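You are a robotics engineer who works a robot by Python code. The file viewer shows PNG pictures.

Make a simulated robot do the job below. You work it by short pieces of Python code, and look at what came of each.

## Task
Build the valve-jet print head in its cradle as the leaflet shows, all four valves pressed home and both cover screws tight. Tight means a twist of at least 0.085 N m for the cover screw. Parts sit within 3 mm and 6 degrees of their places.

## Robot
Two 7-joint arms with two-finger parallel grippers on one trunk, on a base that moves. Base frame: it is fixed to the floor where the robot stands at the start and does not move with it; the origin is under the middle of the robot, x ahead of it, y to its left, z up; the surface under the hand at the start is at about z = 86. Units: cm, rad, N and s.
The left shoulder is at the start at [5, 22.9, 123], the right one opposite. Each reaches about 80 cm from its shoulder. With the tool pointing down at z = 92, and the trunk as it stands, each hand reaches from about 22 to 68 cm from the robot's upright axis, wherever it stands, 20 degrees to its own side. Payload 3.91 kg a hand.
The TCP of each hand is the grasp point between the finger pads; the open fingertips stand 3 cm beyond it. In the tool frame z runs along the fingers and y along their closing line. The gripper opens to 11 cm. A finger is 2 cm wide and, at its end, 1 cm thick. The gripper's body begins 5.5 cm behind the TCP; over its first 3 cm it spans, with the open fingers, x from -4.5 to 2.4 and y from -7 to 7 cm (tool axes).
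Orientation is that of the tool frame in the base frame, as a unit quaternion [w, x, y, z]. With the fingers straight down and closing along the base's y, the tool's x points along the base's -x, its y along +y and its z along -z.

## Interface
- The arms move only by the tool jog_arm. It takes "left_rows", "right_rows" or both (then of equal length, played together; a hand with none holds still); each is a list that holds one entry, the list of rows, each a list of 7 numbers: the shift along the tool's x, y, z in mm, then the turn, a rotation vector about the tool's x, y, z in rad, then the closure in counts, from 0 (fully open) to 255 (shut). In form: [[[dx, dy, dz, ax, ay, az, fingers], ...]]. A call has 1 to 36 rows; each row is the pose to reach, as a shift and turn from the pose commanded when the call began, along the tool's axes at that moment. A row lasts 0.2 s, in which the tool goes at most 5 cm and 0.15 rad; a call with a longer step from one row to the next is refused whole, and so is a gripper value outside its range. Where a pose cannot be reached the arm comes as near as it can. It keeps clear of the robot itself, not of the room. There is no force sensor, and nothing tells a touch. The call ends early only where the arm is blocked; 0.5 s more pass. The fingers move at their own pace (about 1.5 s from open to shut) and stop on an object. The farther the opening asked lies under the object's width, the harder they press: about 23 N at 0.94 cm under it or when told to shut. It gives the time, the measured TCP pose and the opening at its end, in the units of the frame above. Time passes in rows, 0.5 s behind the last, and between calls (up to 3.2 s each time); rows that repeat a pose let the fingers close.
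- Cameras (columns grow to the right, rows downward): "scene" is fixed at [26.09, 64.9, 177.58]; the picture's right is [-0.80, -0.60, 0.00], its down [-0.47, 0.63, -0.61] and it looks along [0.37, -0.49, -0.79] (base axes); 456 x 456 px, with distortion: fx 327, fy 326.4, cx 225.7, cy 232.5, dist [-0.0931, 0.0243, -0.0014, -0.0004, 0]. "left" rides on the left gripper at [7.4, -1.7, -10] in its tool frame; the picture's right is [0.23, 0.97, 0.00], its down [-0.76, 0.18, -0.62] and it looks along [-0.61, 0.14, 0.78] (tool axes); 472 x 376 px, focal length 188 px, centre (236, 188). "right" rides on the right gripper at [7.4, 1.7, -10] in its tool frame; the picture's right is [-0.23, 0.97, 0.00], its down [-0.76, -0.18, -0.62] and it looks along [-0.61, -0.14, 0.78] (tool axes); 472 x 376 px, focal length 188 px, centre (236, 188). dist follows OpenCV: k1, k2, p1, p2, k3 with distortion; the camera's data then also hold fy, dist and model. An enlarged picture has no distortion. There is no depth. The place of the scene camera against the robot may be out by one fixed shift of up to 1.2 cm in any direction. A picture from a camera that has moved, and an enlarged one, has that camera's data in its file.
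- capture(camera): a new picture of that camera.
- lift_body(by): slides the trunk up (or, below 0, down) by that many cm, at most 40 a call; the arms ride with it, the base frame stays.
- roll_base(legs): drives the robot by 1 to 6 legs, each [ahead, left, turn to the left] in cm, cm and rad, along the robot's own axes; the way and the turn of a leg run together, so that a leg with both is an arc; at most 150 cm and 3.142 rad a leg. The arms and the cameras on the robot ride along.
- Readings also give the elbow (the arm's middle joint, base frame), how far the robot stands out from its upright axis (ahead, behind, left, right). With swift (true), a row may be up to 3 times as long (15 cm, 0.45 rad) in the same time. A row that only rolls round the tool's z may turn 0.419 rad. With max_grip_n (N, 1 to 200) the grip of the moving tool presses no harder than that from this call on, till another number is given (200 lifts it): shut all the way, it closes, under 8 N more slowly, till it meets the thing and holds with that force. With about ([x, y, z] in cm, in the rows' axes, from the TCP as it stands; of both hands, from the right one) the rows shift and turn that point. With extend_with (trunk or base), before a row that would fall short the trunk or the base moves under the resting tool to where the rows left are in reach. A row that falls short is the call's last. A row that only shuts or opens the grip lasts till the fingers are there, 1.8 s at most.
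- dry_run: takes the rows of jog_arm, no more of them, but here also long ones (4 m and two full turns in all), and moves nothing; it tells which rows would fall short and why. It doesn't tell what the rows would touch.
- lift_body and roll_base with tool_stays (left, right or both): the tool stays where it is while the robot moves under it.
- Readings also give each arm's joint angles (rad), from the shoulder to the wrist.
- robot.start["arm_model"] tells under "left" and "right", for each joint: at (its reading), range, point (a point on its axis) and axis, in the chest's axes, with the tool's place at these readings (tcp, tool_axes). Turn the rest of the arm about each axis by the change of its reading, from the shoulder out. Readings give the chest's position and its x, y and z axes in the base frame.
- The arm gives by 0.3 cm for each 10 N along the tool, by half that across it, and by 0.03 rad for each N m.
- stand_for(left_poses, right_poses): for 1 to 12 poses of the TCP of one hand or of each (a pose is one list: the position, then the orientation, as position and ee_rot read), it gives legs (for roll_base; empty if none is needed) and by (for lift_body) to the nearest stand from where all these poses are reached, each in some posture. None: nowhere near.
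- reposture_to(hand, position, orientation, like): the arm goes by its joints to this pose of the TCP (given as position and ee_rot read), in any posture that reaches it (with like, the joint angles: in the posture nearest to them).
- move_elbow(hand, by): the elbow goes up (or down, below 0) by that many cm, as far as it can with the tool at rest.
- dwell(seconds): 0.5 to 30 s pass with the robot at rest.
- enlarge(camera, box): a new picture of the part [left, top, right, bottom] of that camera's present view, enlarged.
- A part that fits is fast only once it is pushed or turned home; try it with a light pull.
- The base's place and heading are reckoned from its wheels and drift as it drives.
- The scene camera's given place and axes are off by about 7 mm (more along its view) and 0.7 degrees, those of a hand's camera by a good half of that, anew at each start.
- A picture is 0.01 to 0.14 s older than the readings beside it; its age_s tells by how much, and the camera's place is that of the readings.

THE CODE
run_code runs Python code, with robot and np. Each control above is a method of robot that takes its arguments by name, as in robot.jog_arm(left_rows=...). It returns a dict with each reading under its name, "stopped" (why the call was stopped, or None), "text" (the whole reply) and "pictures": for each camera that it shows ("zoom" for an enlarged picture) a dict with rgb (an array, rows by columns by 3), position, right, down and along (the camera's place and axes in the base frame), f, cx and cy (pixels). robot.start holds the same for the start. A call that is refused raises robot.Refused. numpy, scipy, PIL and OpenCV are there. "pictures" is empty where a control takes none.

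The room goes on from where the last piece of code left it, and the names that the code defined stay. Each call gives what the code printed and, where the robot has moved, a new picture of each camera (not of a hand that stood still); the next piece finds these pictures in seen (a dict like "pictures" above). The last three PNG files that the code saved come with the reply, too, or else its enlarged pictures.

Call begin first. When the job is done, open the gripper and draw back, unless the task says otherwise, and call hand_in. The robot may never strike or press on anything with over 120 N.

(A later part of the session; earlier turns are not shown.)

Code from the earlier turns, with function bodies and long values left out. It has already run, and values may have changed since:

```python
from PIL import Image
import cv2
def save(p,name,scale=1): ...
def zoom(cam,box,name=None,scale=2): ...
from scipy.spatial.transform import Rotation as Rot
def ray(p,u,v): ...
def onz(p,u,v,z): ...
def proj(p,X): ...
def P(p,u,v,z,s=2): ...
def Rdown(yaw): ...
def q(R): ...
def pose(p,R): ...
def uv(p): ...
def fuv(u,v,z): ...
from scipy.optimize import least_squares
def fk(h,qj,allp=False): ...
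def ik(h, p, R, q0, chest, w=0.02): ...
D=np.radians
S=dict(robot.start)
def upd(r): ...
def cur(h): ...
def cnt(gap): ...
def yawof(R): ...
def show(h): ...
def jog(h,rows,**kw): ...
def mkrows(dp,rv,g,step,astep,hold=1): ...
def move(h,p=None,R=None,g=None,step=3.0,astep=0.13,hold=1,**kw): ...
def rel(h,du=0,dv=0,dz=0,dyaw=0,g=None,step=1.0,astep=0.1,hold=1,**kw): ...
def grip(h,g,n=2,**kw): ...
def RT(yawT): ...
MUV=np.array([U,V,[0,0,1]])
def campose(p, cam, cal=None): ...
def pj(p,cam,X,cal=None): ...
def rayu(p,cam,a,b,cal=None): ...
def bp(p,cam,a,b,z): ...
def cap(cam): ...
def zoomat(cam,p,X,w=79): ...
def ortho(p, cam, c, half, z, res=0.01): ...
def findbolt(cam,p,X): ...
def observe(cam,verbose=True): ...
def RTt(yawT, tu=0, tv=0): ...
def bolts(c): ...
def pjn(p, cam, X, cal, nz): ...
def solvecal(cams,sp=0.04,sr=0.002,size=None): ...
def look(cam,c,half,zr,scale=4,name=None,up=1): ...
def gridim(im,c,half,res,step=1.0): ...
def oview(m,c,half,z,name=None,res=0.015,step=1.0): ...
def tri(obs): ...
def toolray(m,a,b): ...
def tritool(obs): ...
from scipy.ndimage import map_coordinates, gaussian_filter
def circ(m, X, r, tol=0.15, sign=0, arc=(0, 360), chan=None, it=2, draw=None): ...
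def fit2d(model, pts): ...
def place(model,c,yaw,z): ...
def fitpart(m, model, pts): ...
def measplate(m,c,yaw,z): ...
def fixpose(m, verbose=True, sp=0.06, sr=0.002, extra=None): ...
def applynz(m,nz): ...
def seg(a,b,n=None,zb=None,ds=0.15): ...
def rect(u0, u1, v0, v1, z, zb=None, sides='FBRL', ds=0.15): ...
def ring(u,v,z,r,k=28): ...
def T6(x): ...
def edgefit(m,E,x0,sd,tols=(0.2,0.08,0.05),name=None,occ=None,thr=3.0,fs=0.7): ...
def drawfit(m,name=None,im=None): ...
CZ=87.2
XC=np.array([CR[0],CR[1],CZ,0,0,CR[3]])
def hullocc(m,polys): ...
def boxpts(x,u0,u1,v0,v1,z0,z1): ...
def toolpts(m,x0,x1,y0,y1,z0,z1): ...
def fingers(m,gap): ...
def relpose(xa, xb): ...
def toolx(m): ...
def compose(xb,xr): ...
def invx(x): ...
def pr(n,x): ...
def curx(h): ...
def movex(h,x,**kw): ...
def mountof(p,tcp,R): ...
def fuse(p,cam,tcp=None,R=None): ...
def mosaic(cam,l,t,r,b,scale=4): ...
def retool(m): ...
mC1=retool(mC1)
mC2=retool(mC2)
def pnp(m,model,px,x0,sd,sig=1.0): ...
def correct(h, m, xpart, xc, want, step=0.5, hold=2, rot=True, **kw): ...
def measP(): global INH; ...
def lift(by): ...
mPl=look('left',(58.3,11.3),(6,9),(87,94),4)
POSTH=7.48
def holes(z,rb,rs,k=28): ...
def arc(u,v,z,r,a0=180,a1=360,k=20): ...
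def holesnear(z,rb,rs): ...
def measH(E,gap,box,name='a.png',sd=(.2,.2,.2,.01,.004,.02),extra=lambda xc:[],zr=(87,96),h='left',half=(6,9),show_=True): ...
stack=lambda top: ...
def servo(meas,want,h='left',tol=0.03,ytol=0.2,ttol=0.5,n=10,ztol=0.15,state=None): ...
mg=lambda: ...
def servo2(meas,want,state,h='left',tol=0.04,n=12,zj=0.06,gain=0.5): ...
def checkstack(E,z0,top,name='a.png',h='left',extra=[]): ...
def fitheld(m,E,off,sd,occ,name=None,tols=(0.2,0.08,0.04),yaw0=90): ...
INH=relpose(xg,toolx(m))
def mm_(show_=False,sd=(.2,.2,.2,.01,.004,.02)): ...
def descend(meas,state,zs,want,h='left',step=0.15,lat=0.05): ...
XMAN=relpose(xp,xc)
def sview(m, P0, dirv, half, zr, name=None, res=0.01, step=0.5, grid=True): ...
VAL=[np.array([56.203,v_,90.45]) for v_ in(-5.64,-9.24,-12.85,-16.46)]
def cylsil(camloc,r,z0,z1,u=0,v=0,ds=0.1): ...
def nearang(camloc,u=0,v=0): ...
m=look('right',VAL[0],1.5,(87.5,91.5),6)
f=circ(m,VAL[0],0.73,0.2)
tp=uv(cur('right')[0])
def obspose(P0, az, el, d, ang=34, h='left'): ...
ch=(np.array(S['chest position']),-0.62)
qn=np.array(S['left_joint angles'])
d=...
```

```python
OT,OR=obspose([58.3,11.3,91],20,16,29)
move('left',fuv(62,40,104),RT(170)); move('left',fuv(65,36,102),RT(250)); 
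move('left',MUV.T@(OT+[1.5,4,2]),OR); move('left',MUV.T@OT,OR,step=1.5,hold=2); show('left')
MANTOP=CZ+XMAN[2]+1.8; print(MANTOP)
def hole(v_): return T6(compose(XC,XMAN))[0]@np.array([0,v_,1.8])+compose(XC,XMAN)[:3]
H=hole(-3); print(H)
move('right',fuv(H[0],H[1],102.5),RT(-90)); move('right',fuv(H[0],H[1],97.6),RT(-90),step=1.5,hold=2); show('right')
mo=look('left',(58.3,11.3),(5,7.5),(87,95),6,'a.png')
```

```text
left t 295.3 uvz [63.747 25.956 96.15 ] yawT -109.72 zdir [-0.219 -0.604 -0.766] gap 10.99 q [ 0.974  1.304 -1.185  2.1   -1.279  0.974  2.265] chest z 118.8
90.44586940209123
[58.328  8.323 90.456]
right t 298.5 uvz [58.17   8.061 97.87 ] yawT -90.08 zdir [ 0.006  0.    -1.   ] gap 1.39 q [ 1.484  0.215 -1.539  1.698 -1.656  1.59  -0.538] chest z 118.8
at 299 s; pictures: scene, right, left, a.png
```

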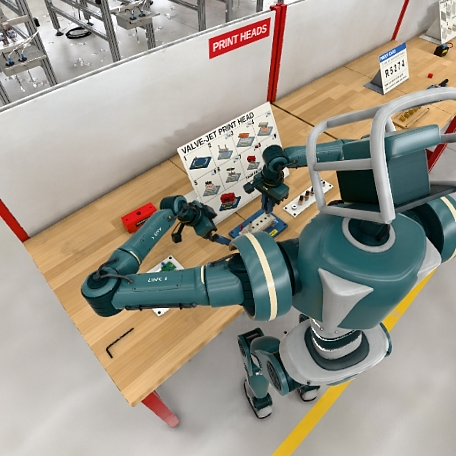

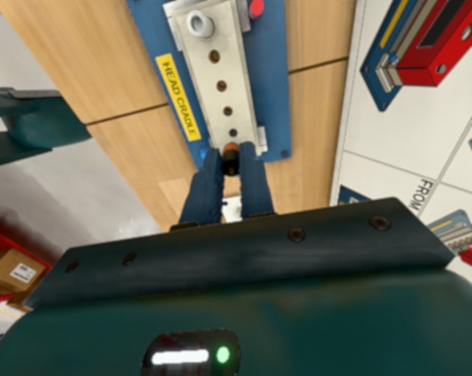

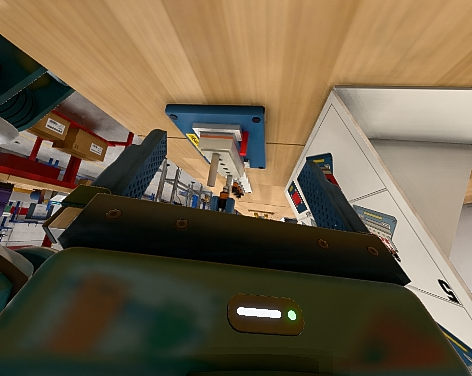

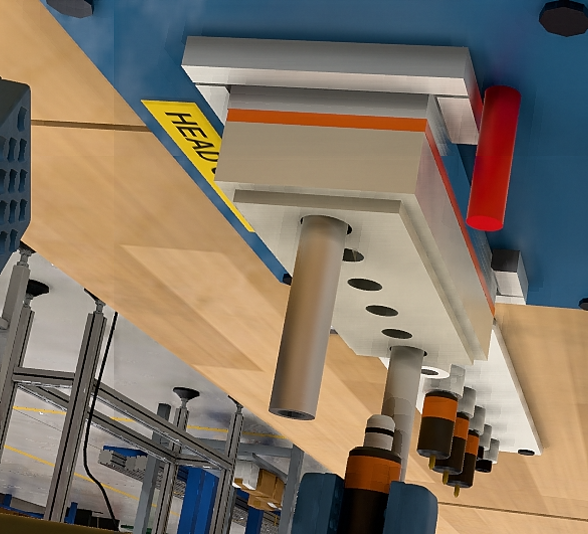

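```python
def boxedges(camloc,u0,u1,v0,v1,z0,z1,ds=0.2,skipbottom=False):
    lo=np.array([u0,v0,z0]); hi=np.array([u1,v1,z1]); c=np.array(camloc); o=[]
    for ax in range(3):
        a1,a2=[k for k in range(3) if k!=ax]
        for s1 in(0,1):
            for s2 in(0,1):
                f1=c[a1]>hi[a1] if s1 else c[a1]<lo[a1]; f2=c[a2]>hi[a2] if s2 else c[a2]<lo[a2]
                if not(f1 or f2): continue
                p=lo.astype(float).copy(); p[a1]=hi[a1] if s1 else lo[a1]; p[a2]=hi[a2] if s2 else lo[a2]; q_=p.copy(); q_[ax]=hi[ax]
                if skipbottom and ax!=2 and p[2]==z0: continue
                o+=seg(p,q_,ds=ds if ax!=2 else ds/2)
    return o
def camin(m,x):
    R,t=T6(x); return R.T@(campose(m,m['cam'])[0]-t)
def shiftE(E,x):
    E=np.array(E).copy(); R,t=T6(x); E[:,:3]=E[:,:3]@R.T+t; E[:,3:6]=E[:,3:6]@R.T; E[:,6:9]=E[:,6:9]@R.T; E[:,9]+=t[2]; return list(E)
def stackE(m):
    c=camin(m,XC); E=boxedges(c,-3.03,3.03,6.03,6.83,0,0.8); E=[e for e in E if e[1]>6.1]
    M=boxedges(c,-2.2,2.2,-6,6,0,1.5)+boxedges(c,-1.83,1.83,-5.63,5.63,1.5,1.8,skipbottom=True)
    for v_ in(-3,-1,1,3): M+=ring(0,v_,1.8,0.44,16)
    E+=shiftE(M,XMAN)
    for sv in(-1,1): E+=cylsil(c,0.5,3.6,7.3,-0.02,4.7*sv+0.02,ds=0.2)
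    return E
xo,info=edgefit(mo,stackE(mo),XC,[.1,.1,.1,.002,.002,.002],tols=(0.25,0.1,0.05),name='a.png'); print(info); pr('xo-XC',xo-XC)
def toframe(m,x,X0=None):
    # re-express the picture so that the fitted frame x coincides with X0
    X0=XC if X0 is None else X0; d=dict(m); R,t=T6(compose(X0,invx(x))); Rw=MUV.T@R@MUV
    d['position']=Rw@np.array(m['position'])+MUV.T@t
    for k in('right','down','along'): d[k]=Rw@np.array(m[k])
    d['tcp']=R@m['tcp']+t; d['R']=Rot.from_matrix(Rw)*m['R']; return d
mo2=toframe(mo,xo); c=campose(mo2,'left')[0]; dv_=c[:2]-H[:2]; dv_/=np.linalg.norm(dv_); print(c,dv_)
sview(mo2,uv(cur('right')[0]),(-dv_[1],dv_[0]),2,(90,97),'b.png',res=0.007)
```

```text
{'n': 669, 'ok': 623, 'inl': 403, 'rms': 0.39, 'sd': array([0.008, 0.023, 0.009, 0.001, 0.001, 0.001])}
xo-XC [ 0.092 -0.022  0.041] deg [ 0.17  0.25 -0.04]
[66.009 38.385 99.455] [0.248 0.969]
at 299 s; pictures: a.png, b.png
```

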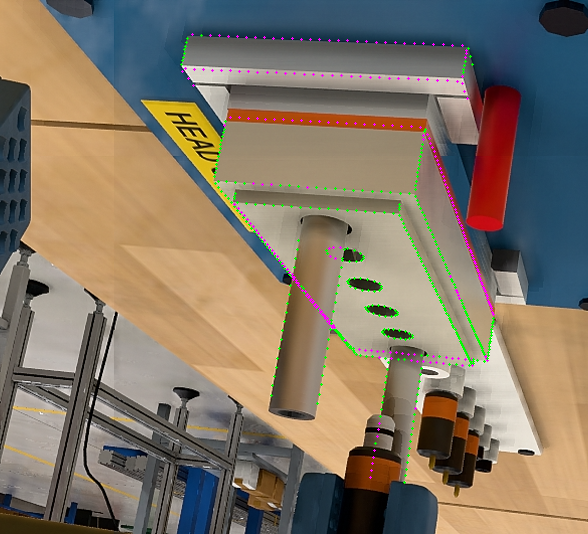

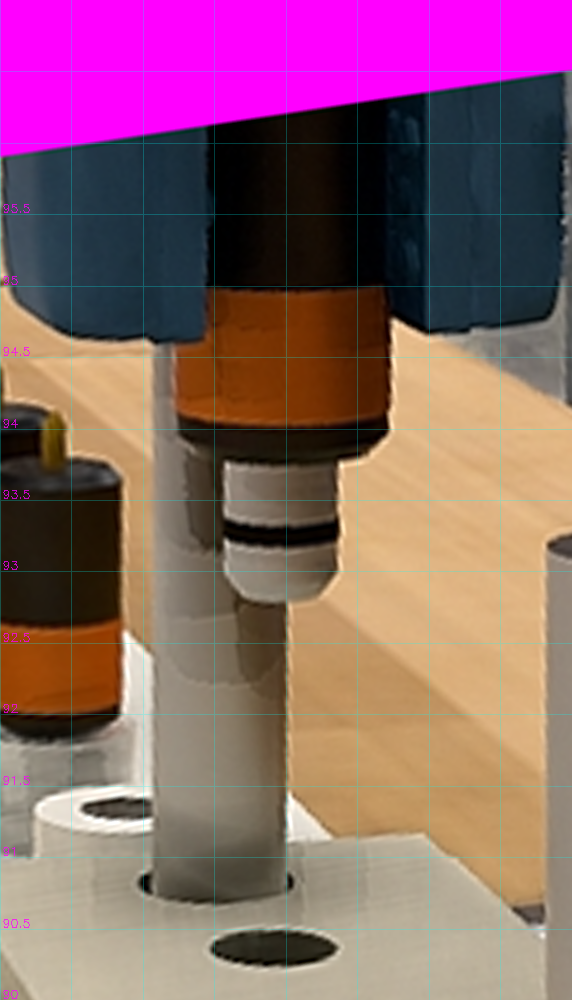

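```python
mo=look('left',(58.3,11.3),(6,9),(87,95),6)
c=camin(mo,XC); Ew=[e for e in boxedges(c,-3.03,3.03,6.03,6.83,0,0.8,ds=0.1) if e[1]>6.1]
Ew+=seg([-5.4,-2,0.03],[-5.4,4,0.03])+seg([-5.4,4,0.03],[-4,4,0.03])
Ew+=[e for e in boxedges(c,2.23,3.03,-6.83,-4,0,0.8,ds=0.1) if e[0]>2.6]+[e for e in boxedges(c,2.23,3.03,4,6.83,0,0.8,ds=0.1) if e[0]>2.9]
for sv in(-1,1): Ew+=cylsil(c,0.5,3.6,7.3 if sv>0 else 5,-0.02,4.7*sv+0.02,ds=0.2)
Ew+=ring(-0.03,4.72,POSTH,0.5)
xo,info=edgefit(mo,Ew,XC,[.1,.1,.1,.002,.002,.002],tols=(0.2,0.1,0.05),name='a.png'); print(info); pr('xo-XC',xo-XC)
mo2=toframe(mo,xo)
sview(mo2,(XC[0],XC[1]+6.01),(-1,0),3.3,(87,91.5),'b.png',res=0.007,step=0.2)
```

```text
{'n': 489, 'ok': 486, 'inl': 322, 'rms': 0.34, 'sd': array([0.005, 0.014, 0.008, 0.001, 0.001, 0.   ])}
xo-XC [0.118 0.037 0.113] deg [ 0.1   0.22 -0.07]
at 299 s; pictures: a.png, b.png
```

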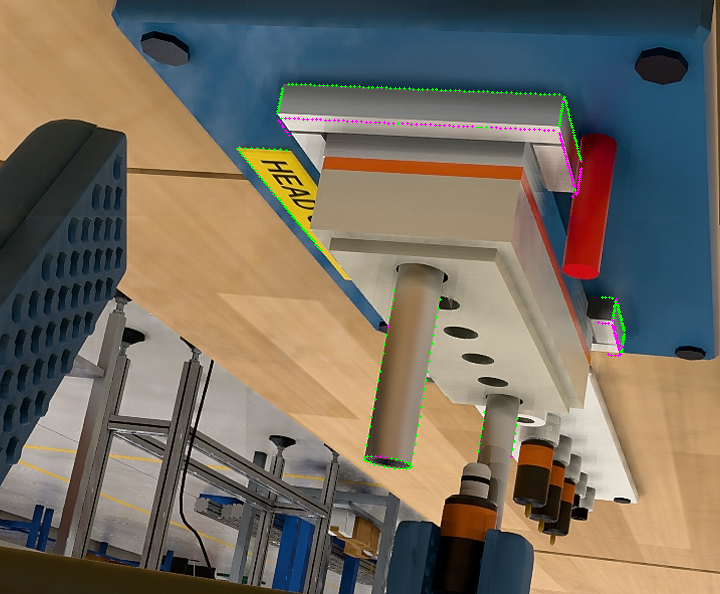

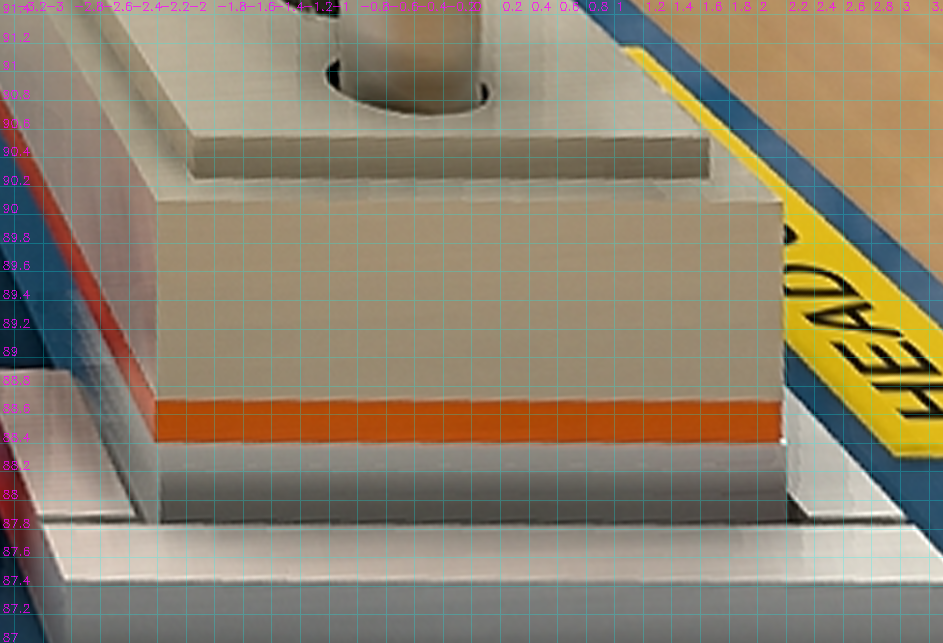

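```python
def mkECR(a,b,h):
    E=rect(-a,a,-b,-4.0,h,0,'FBR')+rect(-a,a,4.0,b,h,0,'FBL')+rect(-5.4,-4.0,-4,4,0.02,None,ds=0.25)
    for sv in(-1,1):
        for su in(-1,1): E+=seg([su*2.35,sv*4,h],[su*a,sv*4,h],[0,-sv,0],0)
    return E
for a,b,h in[(3.03,6.83,.8),(3.05,6.85,.7),(3.04,6.84,.7),(3.03,6.83,.7),(3.05,6.85,.6)]:
    o=[]
    for mm in(mPl,mC1,mC2):
        x,i=edgefit(mm,mkECR(a,b,h),XC,[.1,.1,.1,.0015,.0015,.005]); o.append((i['inl'],i['rms'],round(x[2]-CZ,3)))
    print(a,b,h,o)
def findedges(m,E,x,tol,occ=None,thr=3.0):
    cam=m['cam']; E=np.array(E); img=m.get('_f')
    if img is None: img=m['_f']=gaussian_filter(m['rgb'].astype(float),(0.8,0.8,0))
    H,W=img.shape[:2]; o,_=campose(m,cam); R,t=T6(x); Xl=E[:,:3].copy()
    vis=(np.einsum('ij,ij->i',E[:,6:9]@R.T,o-(Xl@R.T+t))>0)&~np.isnan(E[:,9]); Xl[vis,2]=E[vis,9]
    X=Xl@R.T+t; a=pj(m,cam,X); b=pj(m,cam,X+0.01*E[:,3:6]@R.T); tg=b-a; tg/=np.linalg.norm(tg,axis=1)[:,None]; nr=np.c_[-tg[:,1],tg[:,0]]
    sc=np.median(m['f']/np.linalg.norm(X-o,axis=1)); k=max(2.5,tol*sc); ss=np.arange(-k,k+.01,0.25); val=0
    for w in(-1.5,0,1.5):
        Q=a[:,None]+nr[:,None]*ss[None,:,None]+tg[:,None]*w-.5
        val=val+np.stack([map_coordinates(img[...,i],[Q[...,1],Q[...,0]],order=1,mode='nearest') for i in range(3)],-1)/3
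    g=np.linalg.norm(np.gradient(gaussian_filter(val,(0,2,0)),axis=1),axis=-1)*4
    j=g.argmax(1); w=g.max(1); ok=(j>0)&(j<len(ss)-1)&(w>thr)&(a[:,0]>k)&(a[:,0]<W-k)&(a[:,1]>k)&(a[:,1]<H-k)
    if occ is not None: ok&=~occ(a)
    return Xl,a+nr*ss[j][:,None],nr,ok
def multifit(views,x0,sd,tols=(0.15,0.08,0.04),fs=0.8):
    # views: (m, Efun(camloc), occ)
    x=np.array(x0,float); x0=x.copy(); sd=np.array(sd,float)
    for it,tol in enumerate(tols):
        F=[findedges(m,Ef(camin(m,x)),x,tol,occ) for m,Ef,occ in views]
        def fl(y):
            R,t=T6(y); return [np.einsum('ij,ij->i',pj(v[0],v[0]['cam'],Xl[ok]@R.T+t)-Y[ok],nr[ok]) for v,(Xl,Y,nr,ok) in zip(views,F)]
        def ff(y):
            r=np.concatenate(fl(y))/fs; return np.r_[np.sign(r)*np.sqrt(np.log1p(r*r))*0.6,(y-x0)/sd]
        if it==0: x=least_squares(lambda y:np.r_[np.concatenate(fl(y))/2,(y-x0)/sd],x,x_scale=sd,loss='soft_l1').x
        s=least_squares(ff,x,x_scale=sd); x=s.x
    info=[]; R,t=T6(x)
    for v,(Xl,Y,nr,ok),r in zip(views,F,fl(x)):
        inl=abs(r)<1.2; v[0]['_last']=(pj(v[0],v[0]['cam'],Xl@R.T+t),ok,inl); info.append((int(ok.sum()),int(inl.sum()),round(float(np.sqrt(np.mean(r[inl]**2))),2) if inl.any() else None))
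    return x,info
def side(ims,name,up=1):
    h=max(i.shape[0] for i in ims); im=np.concatenate([np.pad(i,((0,h-i.shape[0]),(0,6),(0,0))) for i in ims],1)
    Image.fromarray(cv2.resize(im,None,fx=up,fy=up,interpolation=cv2.INTER_CUBIC)).save(name)
```

```text
3.03 6.83 0.8 [(235, 0.36, np.float64(0.023)), (128, 0.28, np.float64(-0.001)), (190, 0.44, np.float64(0.023))]
3.05 6.85 0.7 [(239, 0.2, np.float64(0.02)), (129, 0.22, np.float64(0.013)), (194, 0.27, np.float64(0.006))]
3.04 6.84 0.7 [(235, 0.17, np.float64(0.053)), (128, 0.19, np.float64(0.048)), (190, 0.22, np.float64(0.039))]
3.03 6.83 0.7 [(235, 0.24, np.float64(0.086)), (128, 0.24, np.float64(0.088)), (190, 0.21, np.float64(0.077))]
3.05 6.85 0.6 [(239, 0.34, np.float64(0.089)), (129, 0.27, np.float64(0.105)), (190, 0.42, np.float64(0.055))]
at 299 s; pictures: none, as the robot has not moved
```

```python
ECR=mkECR(3.04,6.84,0.7); CZ=87.24; XC[2]=CZ; XMAN=np.array([0.012,0.006,1.40,0,0,0.0005]); POSTH=7.46
def stackE(m,holes_=(-3,-1,1,3)):
    c=camin(m,XC); E=[e for e in boxedges(c,-3.04,3.04,6.04,6.84,0,0.7) if e[1]>6.1]
    M=boxedges(c,-2.2,2.2,-6,6,0.1,1.5)+boxedges(c,-1.83,1.83,-5.63,5.63,1.5,1.8,skipbottom=True)
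    for v_ in holes_: M+=ring(0,v_,1.8,0.44,16)
    E+=shiftE(M,XMAN)
    E+=cylsil(c,0.5,3.6,7.3,-0.02,4.72,ds=0.2)
    return E
def topE(holes_):
    M=rect(-2.2,2.2,-6,6,1.5,None,ds=0.25)+rect(-1.83,1.83,-5.63,5.63,1.8,None,ds=0.25)
    for v_ in holes_: M+=ring(0,v_,1.8,0.44,24)
    return shiftE(M,XMAN)+ECR
def postsocc(): return [boxpts(XC,-.55,.55,-5.25,-4.15,3.2,7.5),boxpts(XC,-.55,.55,4.15,5.25,3.2,7.5)]
def valveE_top(c):
    a=nearang(c); return arc(0,0,1.22,0.735,a-60,a+60,14)+arc(0,0,0.3,0.735,a-50,a+50,14)+arc(0,0,2.82,0.73,a+130,a+230,14)+arc(0,0,2.82,0.73,a-50,a+50,10)+arc(0,0,-0.88,0.4,a-25,a+25,6)
def valveE_side(c):
    a=nearang(c); return arc(0,0,1.22,0.735,a-35,a+35,8)+arc(0,0,0.3,0.735,a-70,a+70,14)+cylsil(c,0.735,0.15,0.85,ds=0.05)+cylsil(c,0.40,-0.92,-0.05,ds=0.04)+arc(0,0,-1.0,0.29,a-50,a+50,6)+arc(0,0,-0.43,0.41,a-60,a+60,8)+arc(0,0,-0.57,0.41,a-60,a+60,8)
MO=None
def regobs(m,filled=(),occ=[]):
    hs=[v_ for v_ in(-3,-1,1,3) if v_ not in filled]
    xo,info=edgefit(m,stackE(m,hs),XC,[.1,.1,.1,.002,.002,.002],tols=(0.25,0.1,0.05),occ=hullocc(m,occ) if occ else None); return xo,info
def measV(vh,filled=(),x0=None,name='a.png',verbose=True):
    global INH
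    H=hole(vh); gap=S['right_finger_gap']
    mr=look('right',(58.3,11.3),(5.6,7),(87.2,91),4); tp=mr['tcp']
    xv0=compose(toolx(mr),INH) if x0 is None else x0
    vo=[boxpts(xv0,-.8,.8,-.8,.8,-1,3.6)]+[boxpts(np.r_[hole(v_),0,0,0],-.78,.78,-.78,.78,0,3.7) for v_ in filled]
    xc,i1=edgefit(mr,topE([v_ for v_ in(-3,-1,1,3) if v_ not in filled]),XC,[.1,.1,.1,.0015,.0015,.003],occ=hullocc(mr,fingers(mr,gap)+vo+postsocc()+[boxpts(XC,-4.0,-2.2,-5.6,-4.3,1.7,2.9)])); im1=drawfit(mr)
    mr=toframe(mr,xc); xv0=compose(toolx(mr),INH) if x0 is None else x0
    mo=look('left',(58.3,11.3),(3.2,7),(87,95),6); xo,i2=regobs(mo,filled,vo); im2=drawfit(mo); mo=toframe(mo,xo)
    xv,i3=multifit([(mr,valveE_top,hullocc(mr,fingers(mr,gap+.2)+[boxpts(np.r_[hole(v_),0,0,0],-.7,.7,-.7,.7,0,3.6) for v_ in filled if v_>vh]+postsocc()[1:])),(mo,valveE_side,hullocc(mo,fingers(mr,gap+.1)[:2]+postsocc()[1:]+[boxpts(XC,-1.83,1.83,vh+0.4,5.6,1,3.15)]))],xv0,[.15,.15,.15,.015,.008,.001])
    side([drawfit(mr,None,im1),drawfit(mo,None,im2)],name)
    R,t=T6(xv); tip=R@[0,0,-1]+t
    if verbose: print([(i['ok'],i['inl'],i['rms']) for i in(i1,i2)],i3); pr(' vs pred',relpose(xv,xv0))
    print(' tip-hole',tip-H,'tilt',np.degrees(xv[3:5]))
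    return mr,mo,xv,tip-H
rel('right',0.1,0.2,-1.8,hold=2); show('right')
INH=relpose(np.r_[uv(cur('right')[0])+[0.0,0.1,-4.02],0,0,0],curx('right'))
mr,mo,xv,e=measV(-3)
```

```text
right t 299.6 uvz [58.323  8.352 95.87 ] yawT -90.08 zdir [ 0.006  0.    -1.   ] gap 1.39 q [ 1.454  0.206 -1.566  1.686 -1.688  1.562 -0.539] chest z 118.8
[(369, 355, 0.41), (555, 484, 0.32)] [(50, 38, 0.61), (104, 67, 0.51)]
 vs pred [ 0.002 -0.098 -0.039] deg [-1.21 -0.18 -0.  ]
 tip-hole [0.024 0.056 0.297] tilt [-1.043 -0.037]
at 300 s; pictures: scene, right, a.png
```

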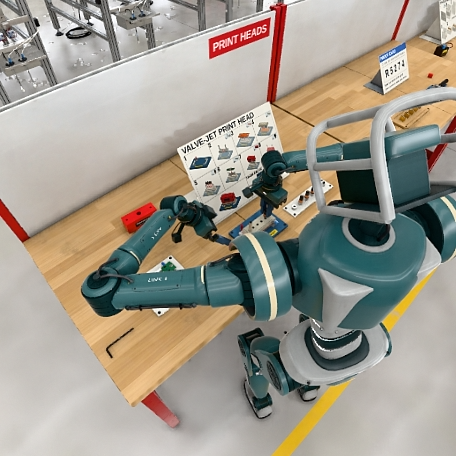

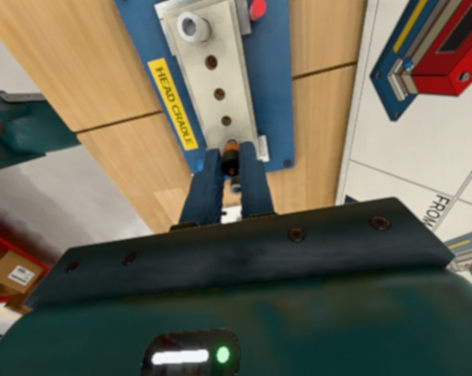

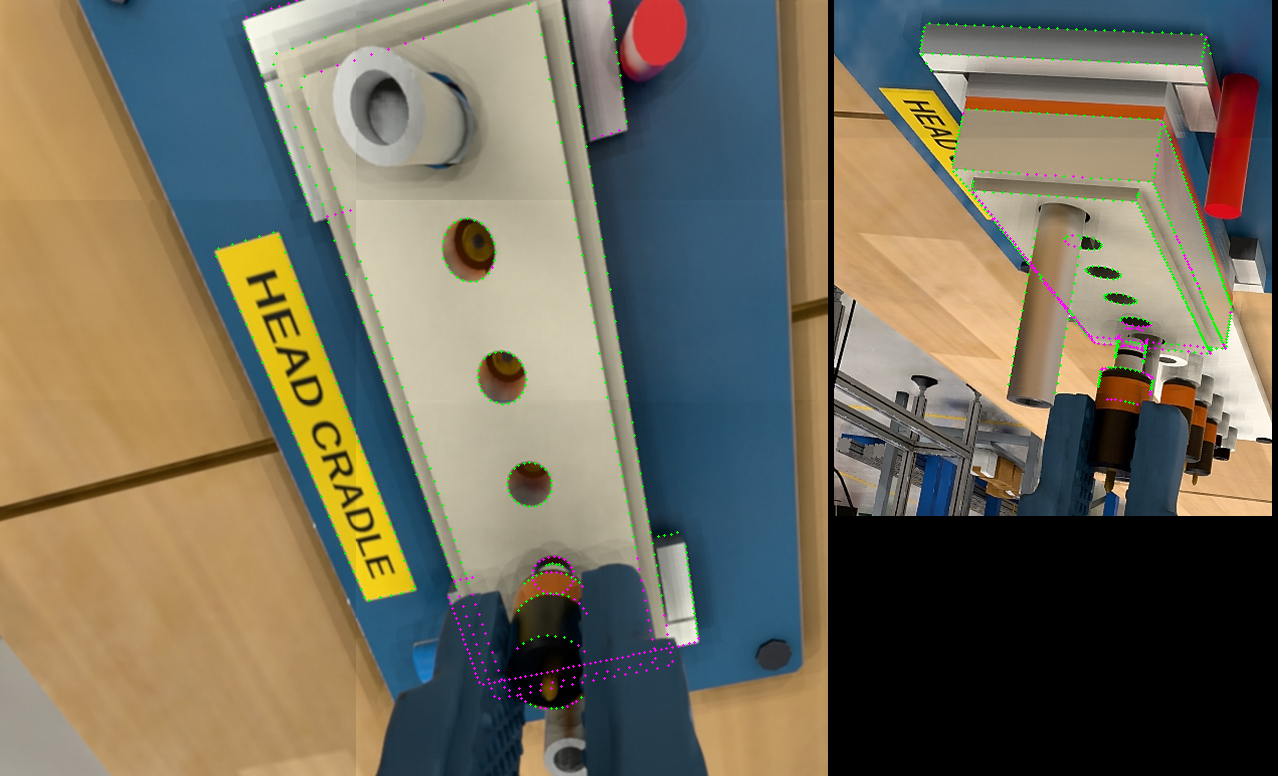

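```python
def vviews(mr,mo,vh,name='b.png'):
    H=hole(vh); c=campose(mo,'left')[0]; dv_=c[:2]-H[:2]; dv_/=np.linalg.norm(dv_)
    a=sview(mo,H,(-dv_[1],dv_[0]),1.5,(H[2]-0.6,H[2]+5),res=0.007)
    b=oview(mr,H,(1.5,1.9),H[2],res=0.006,step=0.5); b=b.copy()
    cv2.circle(b,(int(1.9/0.006),int(1.5/0.006)),int(0.44/0.006),(0,255,0),1)
    side([a,b],name)
vviews(mr,mo,-3); print(hole(-3))
```

```text
[58.328  8.317 90.44 ]
at 300 s; pictures: b.png
```

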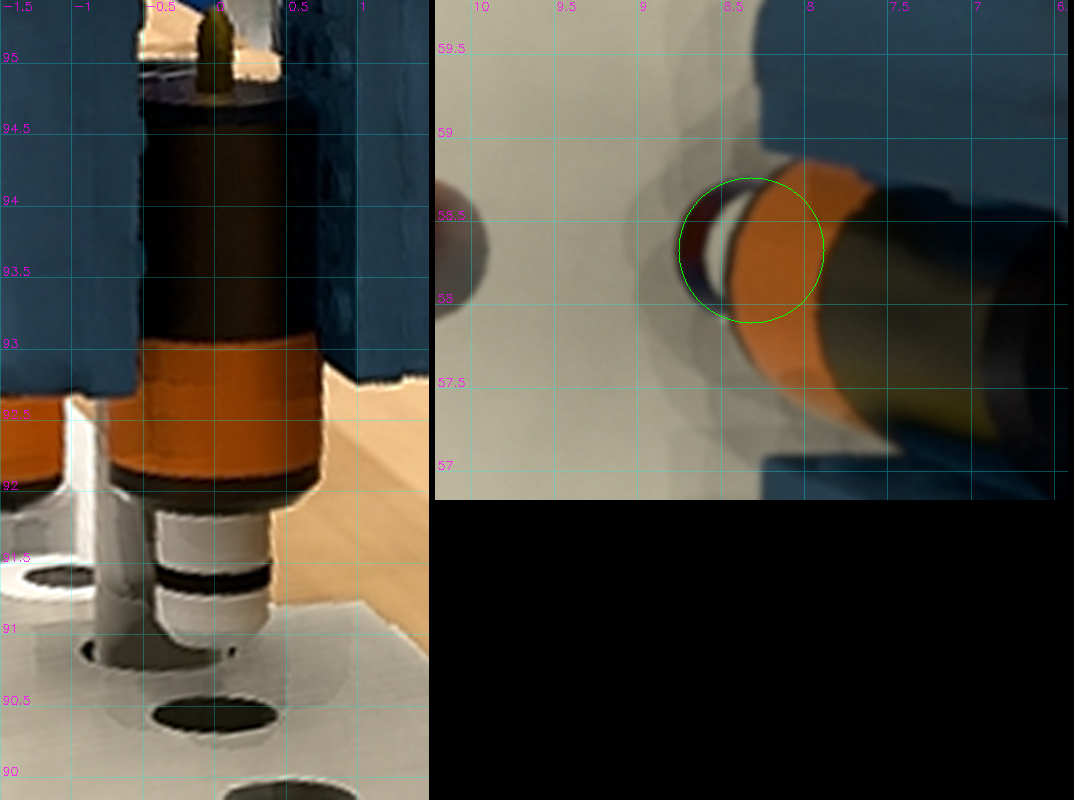

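```python
def valveE_top(c):
    a=nearang(c); return arc(0,0,1.21,0.74,a-60,a+60,14)+arc(0,0,0.28,0.74,a-50,a+50,14)+arc(0,0,2.70,0.73,a+130,a+230,14)+arc(0,0,2.70,0.73,a-50,a+50,10)+arc(0,0,-0.88,0.4,a-25,a+25,8)
def valveE_side(c):
    a=nearang(c); return arc(0,0,1.21,0.74,a-35,a+35,8)+arc(0,0,0.28,0.74,a-70,a+70,14)+cylsil(c,0.735,0.15,0.7,ds=0.05)+cylsil(c,0.40,-0.92,-0.05,ds=0.04)+arc(0,0,-1.03,0.28,a-50,a+50,6)+arc(0,0,-0.46,0.41,a-60,a+60,8)+arc(0,0,-0.61,0.41,a-60,a+60,8)+arc(0,0,0,0.62,a-35,a+35,6)
def fitV(mr,mo,xv0,vh,filled,tols=(0.12,0.06,0.04)):
    gap=1.4
    return multifit([(mr,valveE_top,hullocc(mr,fingers(mr,gap+.2)+[boxpts(np.r_[hole(v_),0,0,0],-.7,.7,-.7,.7,0,3.6) for v_ in filled if v_>vh]+postsocc()[1:])),(mo,valveE_side,hullocc(mo,fingers(mr,gap+.1)[:2]+postsocc()[1:]+[boxpts(XC,-1.83,1.83,vh+0.4,5.6,1,3.15)]))],xv0,[.15,.15,.15,.015,.008,.001],tols=tols)
xv,i3=fitV(mr,mo,np.r_[hole(-3)+[0.03,0.12,1.56],0,0,0],-3,()); print(i3); pr('valve-hole',xv-np.r_[hole(-3),0,0,0]); print(xv[:3]-mr['tcp'])
def crop(m,im,X,w,h):
    c=pj(m,m['cam'],X)[0].astype(int); return im[max(0,c[1]-h):c[1]+h,max(0,c[0]-w):c[0]+w]
side([crop(mr,drawfit(mr),xv[:3]+[0,0,1],80,110),crop(mo,drawfit(mo),xv[:3]+[0,0,.5],80,110)],'a.png',3.5)
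```

```text
[(51, 39, 0.3), (104, 101, 0.35)]
valve-hole [0.054 0.199 1.606] deg [-0.82 -0.16  0.  ]
[ 0.022  0.139 -3.75 ]
at 300 s; pictures: a.png
```

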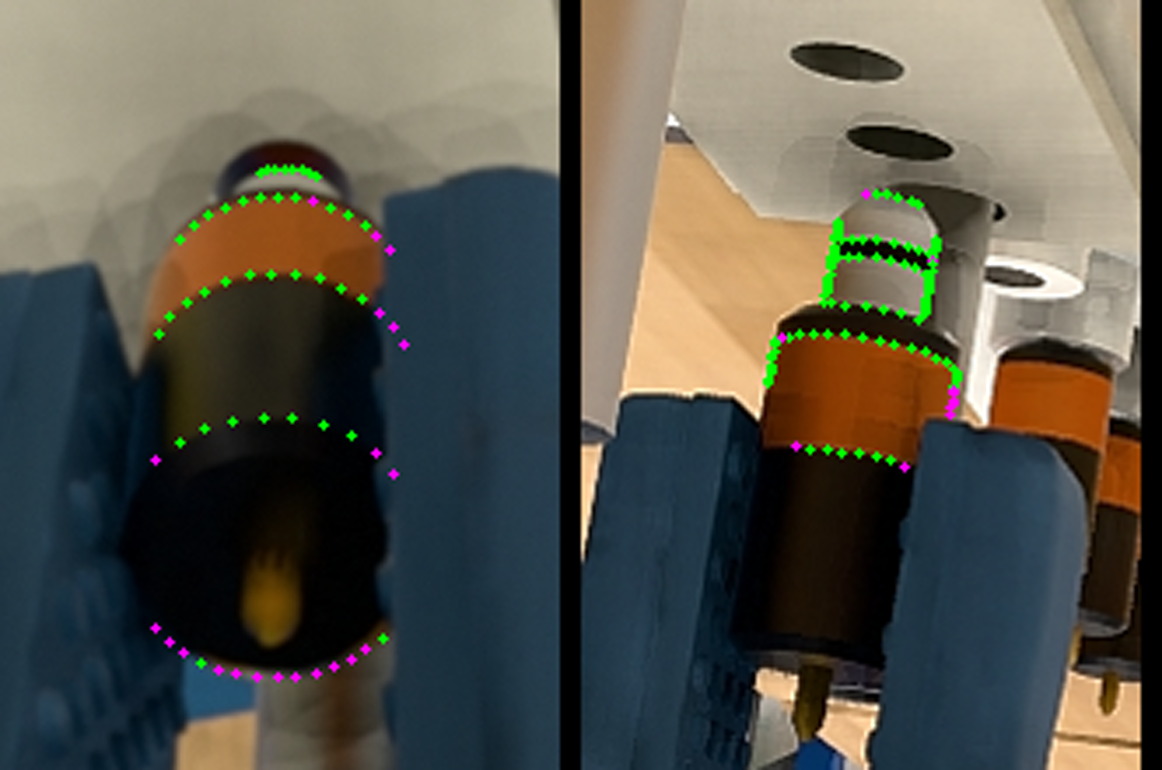

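```python
INH=relpose(xv,toolx(mr))
def measV(vh,filled=(),x0=None,name='a.png',verbose=False,tols=(0.1,0.06,0.04)):
    H=hole(vh); gap=S['right_finger_gap']
    mr=look('right',(58.3,11.3),(5.6,7),(87.2,91),4)
    xv0=compose(toolx(mr),INH) if x0 is None else x0
    vo=[boxpts(xv0,-.8,.8,-.8,.8,-1,3.6)]+[boxpts(np.r_[hole(v_),0,0,0],-.78,.78,-.78,.78,0,3.7) for v_ in filled]
    xc,i1=edgefit(mr,topE([v_ for v_ in(-3,-1,1,3) if v_ not in filled]),XC,[.1,.1,.1,.0015,.0015,.003],occ=hullocc(mr,fingers(mr,gap)+vo+postsocc()+[boxpts(XC,-4.0,-2.2,-5.6,-4.3,1.7,2.9)]))
    mr=toframe(mr,xc); xv0=compose(toolx(mr),INH) if x0 is None else x0
    mo=look('left',(58.3,11.3),(3.2,7),(87,95),6); xo,i2=regobs(mo,filled,vo); mo=toframe(mo,xo)
    xv,i3=fitV(mr,mo,xv0,vh,filled,tols)
    side([crop(mr,drawfit(mr),xv[:3]+[0,0,1],90,120),crop(mo,drawfit(mo),xv[:3]+[0,0,.5],90,120)],name,3)
    R,t=T6(xv); tip=R@[0,0,-1.03]+t
    print(' tip-hole',tip-H,'tilt',np.degrees(xv[3:5]),'slip',relpose(xv,xv0)[:3],[(i['inl'],i['rms']) for i in(i1,i2)],i3,'tcp z %.2f'%mr['tcp'][2])
    return mr,mo,xv,tip-H
def alignV(vh,filled,e,z=0.25,tol=0.06,n=6):
    for k in range(n):
        g=1 if np.linalg.norm(e[:2])>0.12 else 0.7
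        rel('right',-e[0]*g,-e[1]*g,z-e[2],step=0.4,hold=2); mr,mo,xv,e=measV(vh,filled)
        if np.linalg.norm(e[:2])<tol: break
    return mr,mo,xv,e
mr,mo,xv,e=alignV(-3,(),T6(xv)[0]@[0,0,-1.03]+xv[:3]-hole(-3))
if np.linalg.norm(e[:2])<0.08:
    rel('right',0,0,-e[2]-0.35,step=0.15,hold=2); mr,mo,xv,e=measV(-3); show('right')
```

```text
tip-hole [-0.075  0.013  0.237] tilt [-0.981 -0.245] slip [-0.002  0.001  0.001] [(343, 0.4), (473, 0.33)] [(50, 39, 0.41), (103, 94, 0.3)] tcp z 95.46
 tip-hole [-0.065  0.003  0.236] tilt [-0.979 -0.277] slip [-0.003  0.001  0.003] [(343, 0.4), (475, 0.31)] [(50, 40, 0.5), (103, 95, 0.32)] tcp z 95.45
 tip-hole [-0.064  0.008  0.238] tilt [-0.897 -0.196] slip [-0.001  0.003  0.008] [(343, 0.39), (475, 0.32)] [(51, 40, 0.35), (103, 94, 0.36)] tcp z 95.45
 tip-hole [0.079 0.024 0.23 ] tilt [-0.854 -0.217] slip [0.    0.001 0.002] [(345, 0.4), (480, 0.32)] [(51, 41, 0.38), (104, 98, 0.37)] tcp z 95.45
 tip-hole [ 0.014 -0.06   0.228] tilt [-0.938 -0.277] slip [0.    0.003 0.006] [(343, 0.4), (479, 0.33)] [(51, 39, 0.36), (103, 90, 0.27)] tcp z 95.44
 tip-hole [ 0.013 -0.049  0.223] tilt [-0.891 -0.257] slip [0.    0.003 0.005] [(343, 0.38), (477, 0.32)] [(51, 39, 0.38), (103, 90, 0.29)] tcp z 95.44
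 tip-hole [-0.003  0.034 -0.243] tilt [-0.688 -0.096] slip [-0.005  0.01   0.003] [(321, 0.38), (411, 0.38)] [(50, 42, 0.43), (96, 90, 0.34)] tcp z 94.97
right t 305.5 uvz [58.225  8.213 95.12 ] yawT -90.08 zdir [ 0.004  0.002 -1.   ] gap 1.39 q [ 1.44   0.209 -1.576  1.684 -1.703  1.55  -0.543] chest z 118.8
at 306 s; pictures: scene, right, a.png
```

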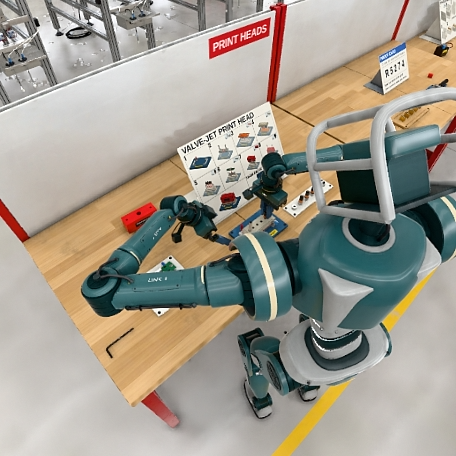

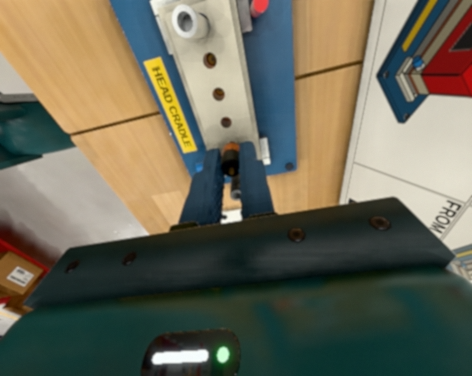

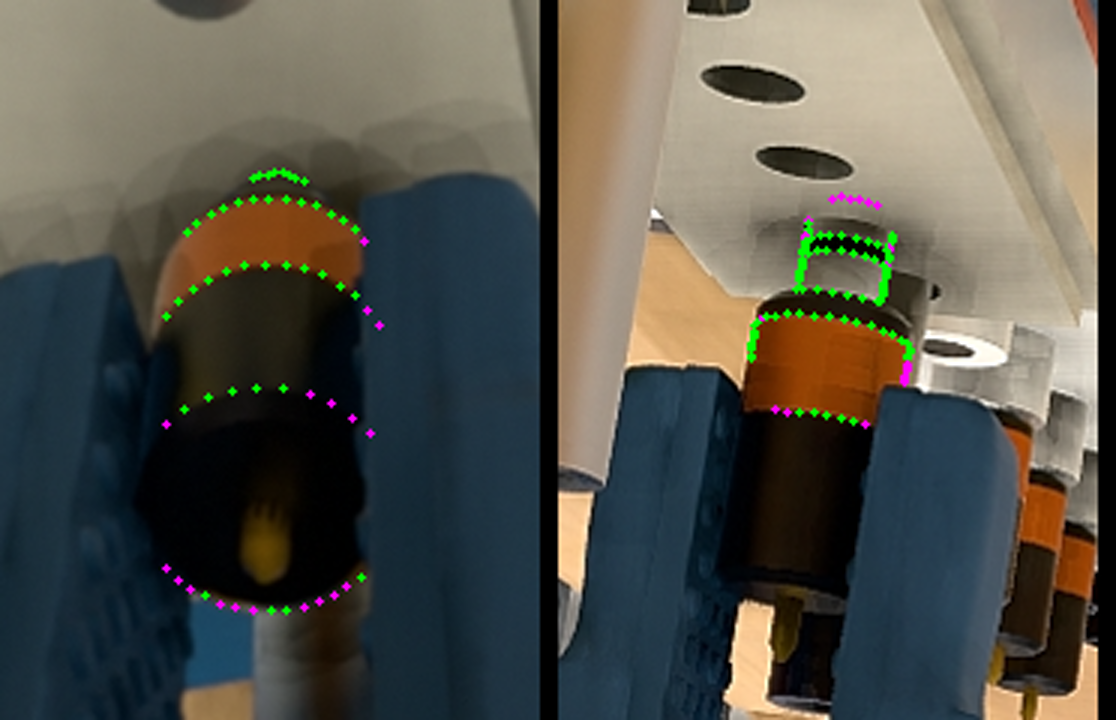

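```python
cmd=-0.35
for k in range(4):
    rel('right',0,0,-0.3,step=0.1,hold=2); cmd-=0.3; print('cmd tip',round(cmd,2)); mr,mo,xv,e=measV(-3)
show('right')
```

```text
cmd tip -0.65
 tip-hole [-0.01   0.014 -0.404] tilt [-1.096 -0.076] slip [-0.013 -0.002 -0.002] [(321, 0.37), (413, 0.4)] [(51, 37, 0.63), (79, 73, 0.48)] tcp z 94.82
cmd tip -0.95
 tip-hole [-0.008  0.024 -0.498] tilt [-0.794 -0.159] slip [-0.012  0.001 -0.008] [(325, 0.38), (388, 0.37)] [(52, 41, 0.5), (69, 58, 0.4)] tcp z 94.73
cmd tip -1.25
 tip-hole [-0.006  0.026 -0.624] tilt [-0.748 -0.276] slip [-0.012  0.001 -0.013] [(320, 0.37), (385, 0.37)] [(52, 44, 0.47), (57, 53, 0.37)] tcp z 94.61
cmd tip -1.55
 tip-hole [-0.002  0.02  -1.014] tilt [-0.788 -0.171] slip [-0.013 -0.002 -0.005] [(314, 0.39), (368, 0.36)] [(51, 39, 0.45), (33, 33, 0.36)] tcp z 94.21
right t 310.7 uvz [58.3    8.307 94.3  ] yawT -90.08 zdir [ 0.007  0.002 -1.   ] gap 1.39 q [ 1.428  0.208 -1.587  1.677 -1.716  1.536 -0.545] chest z 118.91
at 311 s; pictures: scene, right, a.png
```

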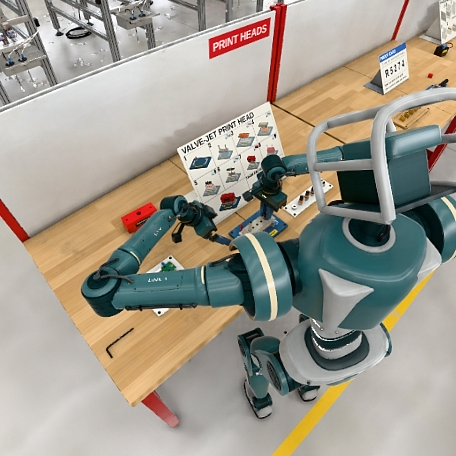

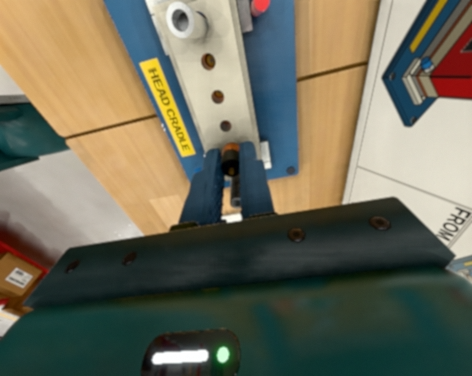

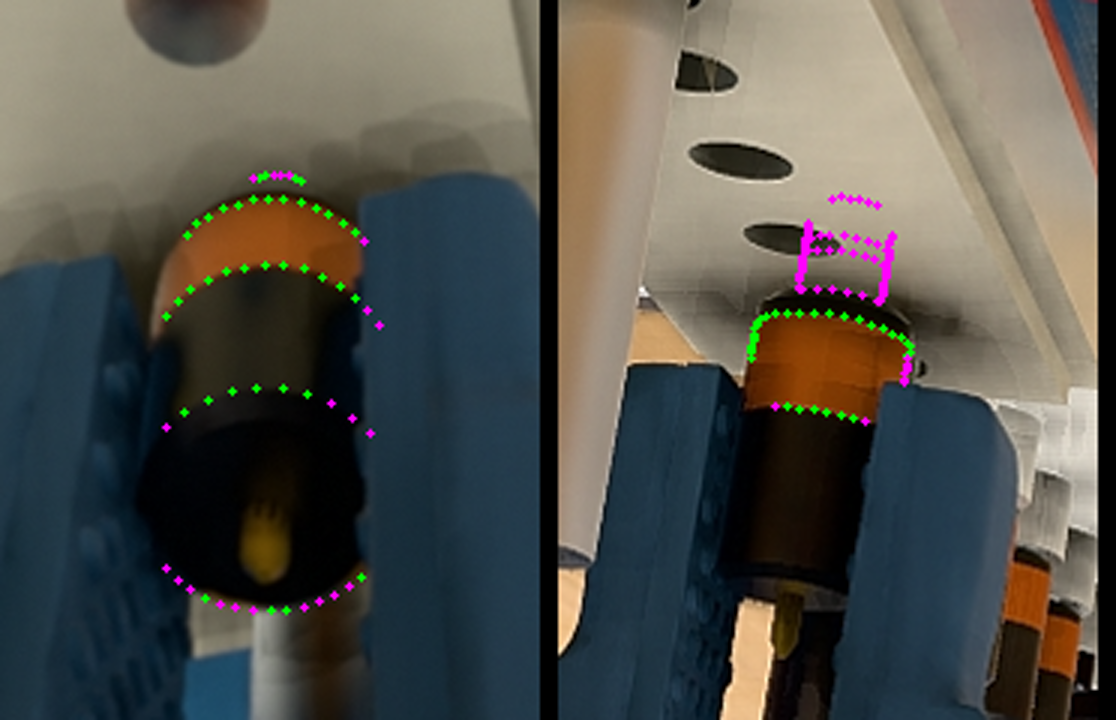

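```python
rel('right',0,0,-0.25,step=0.1,hold=3); cmd-=0.25; print('cmd tip',round(cmd,2)); mr,mo,xv,e=measV(-3)
rel('right',0,0,(e[2]-cmd)-0.1,step=0.2,hold=1); show('right')
grip('right',cnt(3.4),n=3)
rel('right',0,0,6.5,step=1.5,hold=2); show('right')
def sidecheck(filled,name='b.png'):
    mo=look('left',(58.3,11.3),(3.2,7),(87,95),6); xo,i2=regobs(mo,filled,[boxpts(np.r_[hole(v_),0,0,0],-.78,.78,-.78,.78,0,3.7) for v_ in filled]); mo=toframe(mo,xo); print(i2['inl'],i2['rms'])
    H=hole(max(filled)); c=campose(mo,'left')[0]; dv_=c[:2]-H[:2]; dv_/=np.linalg.norm(dv_)
    sview(mo,H,(-dv_[1],dv_[0]),3,(H[2]-1,H[2]+5),name,res=0.008); return mo
mo=sidecheck((-3,))
```

```text
cmd tip -1.8
 tip-hole [-0.002  0.011 -1.018] tilt [-1.094 -0.152] slip [-0.015 -0.006 -0.017] [(313, 0.4), (379, 0.38)] [(51, 41, 0.43), (33, 33, 0.42)] tcp z 94.22
right t 313.5 uvz [58.336  8.334 94.3  ] yawT -89.92 zdir [-0.003 -0.003 -1.   ] gap 1.39 q [ 1.431  0.202 -1.588  1.674 -1.712  1.543 -0.545] chest z 118.81
right t 316.4 uvz [ 58.378   8.443 100.64 ] yawT -89.92 zdir [-0.003 -0.003 -1.   ] gap 3.39 q [ 1.529  0.202 -1.501  1.693 -1.604  1.641 -0.531] chest z 118.82
406 0.39
at 316 s; pictures: scene, right, a.png, b.png
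```

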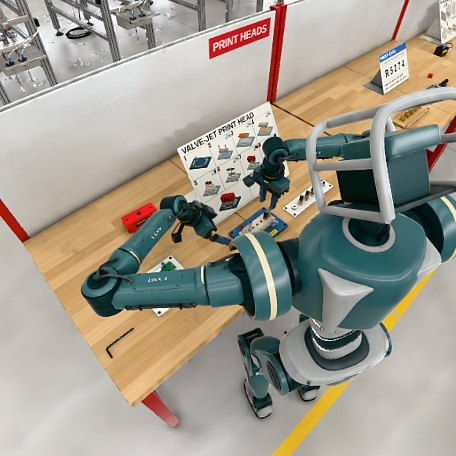

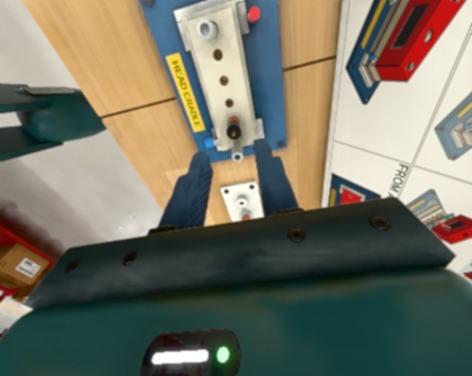

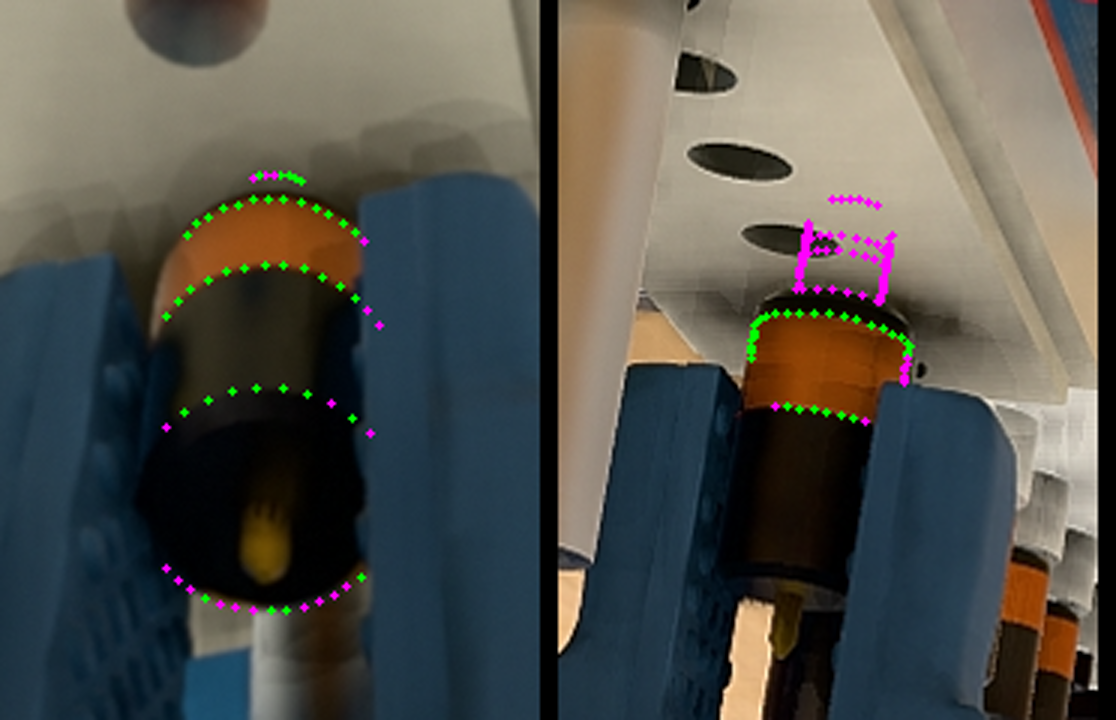

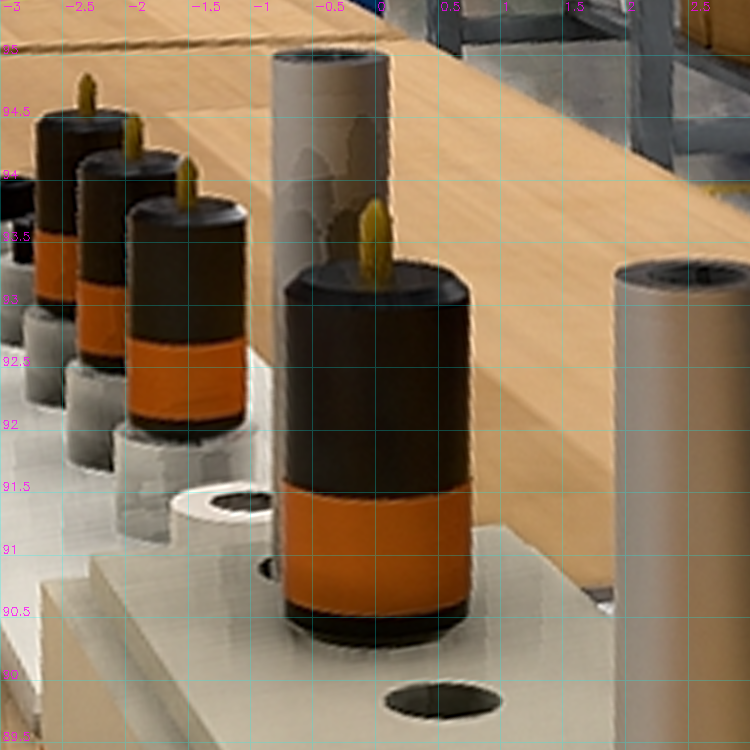

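```python
def pickV(i):
    X=VAL[i]
    move('right',fuv(X[0],X[1],101.5),RT(-90),g=cnt(3.4))
    move('right',fuv(X[0],X[1],95.2),RT(-90),step=1.5,hold=2)
    m=look('right',X,1.8,(87.5,91.5),6); f=circ(m,X,0.73,0.2); print('see',f)
    if f is None or abs(f[1]-0.735)>0.04 or f[2]<0.6: save(m,'a.png',2); raise Exception('valve not found')
    d=f[0]-m['tcp']; print(' d',d)
    rel('right',d[0],d[1],d[2]+1.1,step=1.0,hold=2)
    m=look('right',X,1.5,(87.5,91.5),6); f=circ(m,X,0.73,0.2); d=f[0]-m['tcp']; print(' d',d,f[1:])
    if np.abs(d[:2]).max()>0.4: save(m,'a.png',2); raise Exception('valve off')
    if abs(d[0])>0.09: rel('right',d[0]*0.8,0,0)
    grip('right',255,n=6,max_grip_n=8); grip('right',255,n=3,max_grip_n=200); print(' gap',S['right_finger_gap'])
    rel('right',0,0,2,step=0.4); rel('right',0,0,9,step=2)
def overhole(vh,filled):
    global INH
    H=hole(vh); move('right',fuv(H[0],H[1],102.5),RT(-90)); move('right',fuv(H[0],H[1],97.5),RT(-90),step=1.5); move('right',fuv(H[0],H[1],96.0),RT(-90),step=1.0,hold=2); show('right')
    INH=INH0.copy()
    mr,mo,xv,e=measV(vh,filled,tols=(0.22,0.1,0.06,0.04)); INH=relpose(xv,toolx(mr)); return mr,mo,xv,e
def pressV(vh,filled,e):
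    cmd=-0.35
    rel('right',0,0,-e[2]+cmd,step=0.15,hold=2); mr,mo,xv,e=measV(vh,filled)
    if e[2]>-0.15: print('not entered'); return False
    for dz in(0.6,0.6,0.25):
        rel('right',0,0,-dz,step=0.1,hold=2); cmd-=dz; print('cmd tip',round(cmd,2)); mr,mo,xv,e=measV(vh,filled)
    if e[2]>-0.98: print('not home'); return False
    rel('right',0,0,(e[2]-cmd)-0.1,step=0.2,hold=1); grip('right',cnt(3.4),n=3); rel('right',0,0,6.5,step=1.5,hold=2); return True
INH0=INH.copy(); INH0[0]-=0.12; print(INH0)
pickV(1)
mr,mo,xv,e=overhole(-1,(-3,))
```

```text
[0.007 0.011 3.75  2.211 2.214 0.02 ]
see (array([56.206, -9.247, 90.45 ]), np.float64(0.7374801045504364), np.float64(0.9861111111111112))
 d [ 0.094 -0.241 -4.75 ]
 d [-0.066  0.013 -1.126] (np.float64(0.7392183190755034), np.float64(0.9027777777777778))
 gap 1.41
right t 333.4 uvz [58.395 10.496 96.13 ] yawT -89.92 zdir [-0.001 -0.004 -1.   ] gap 1.41 q [ 1.447  0.147 -1.564  1.663 -1.696  1.573 -0.503] chest z 119.27
 tip-hole [-0.005  0.212  0.847] tilt [-0.787 -0.235] slip [0.012 0.079 0.055] [(294, 0.4), (380, 0.41)] [(48, 40, 0.48), (101, 96, 0.33)] tcp z 96.01
at 333 s; pictures: scene, right, a.png
```

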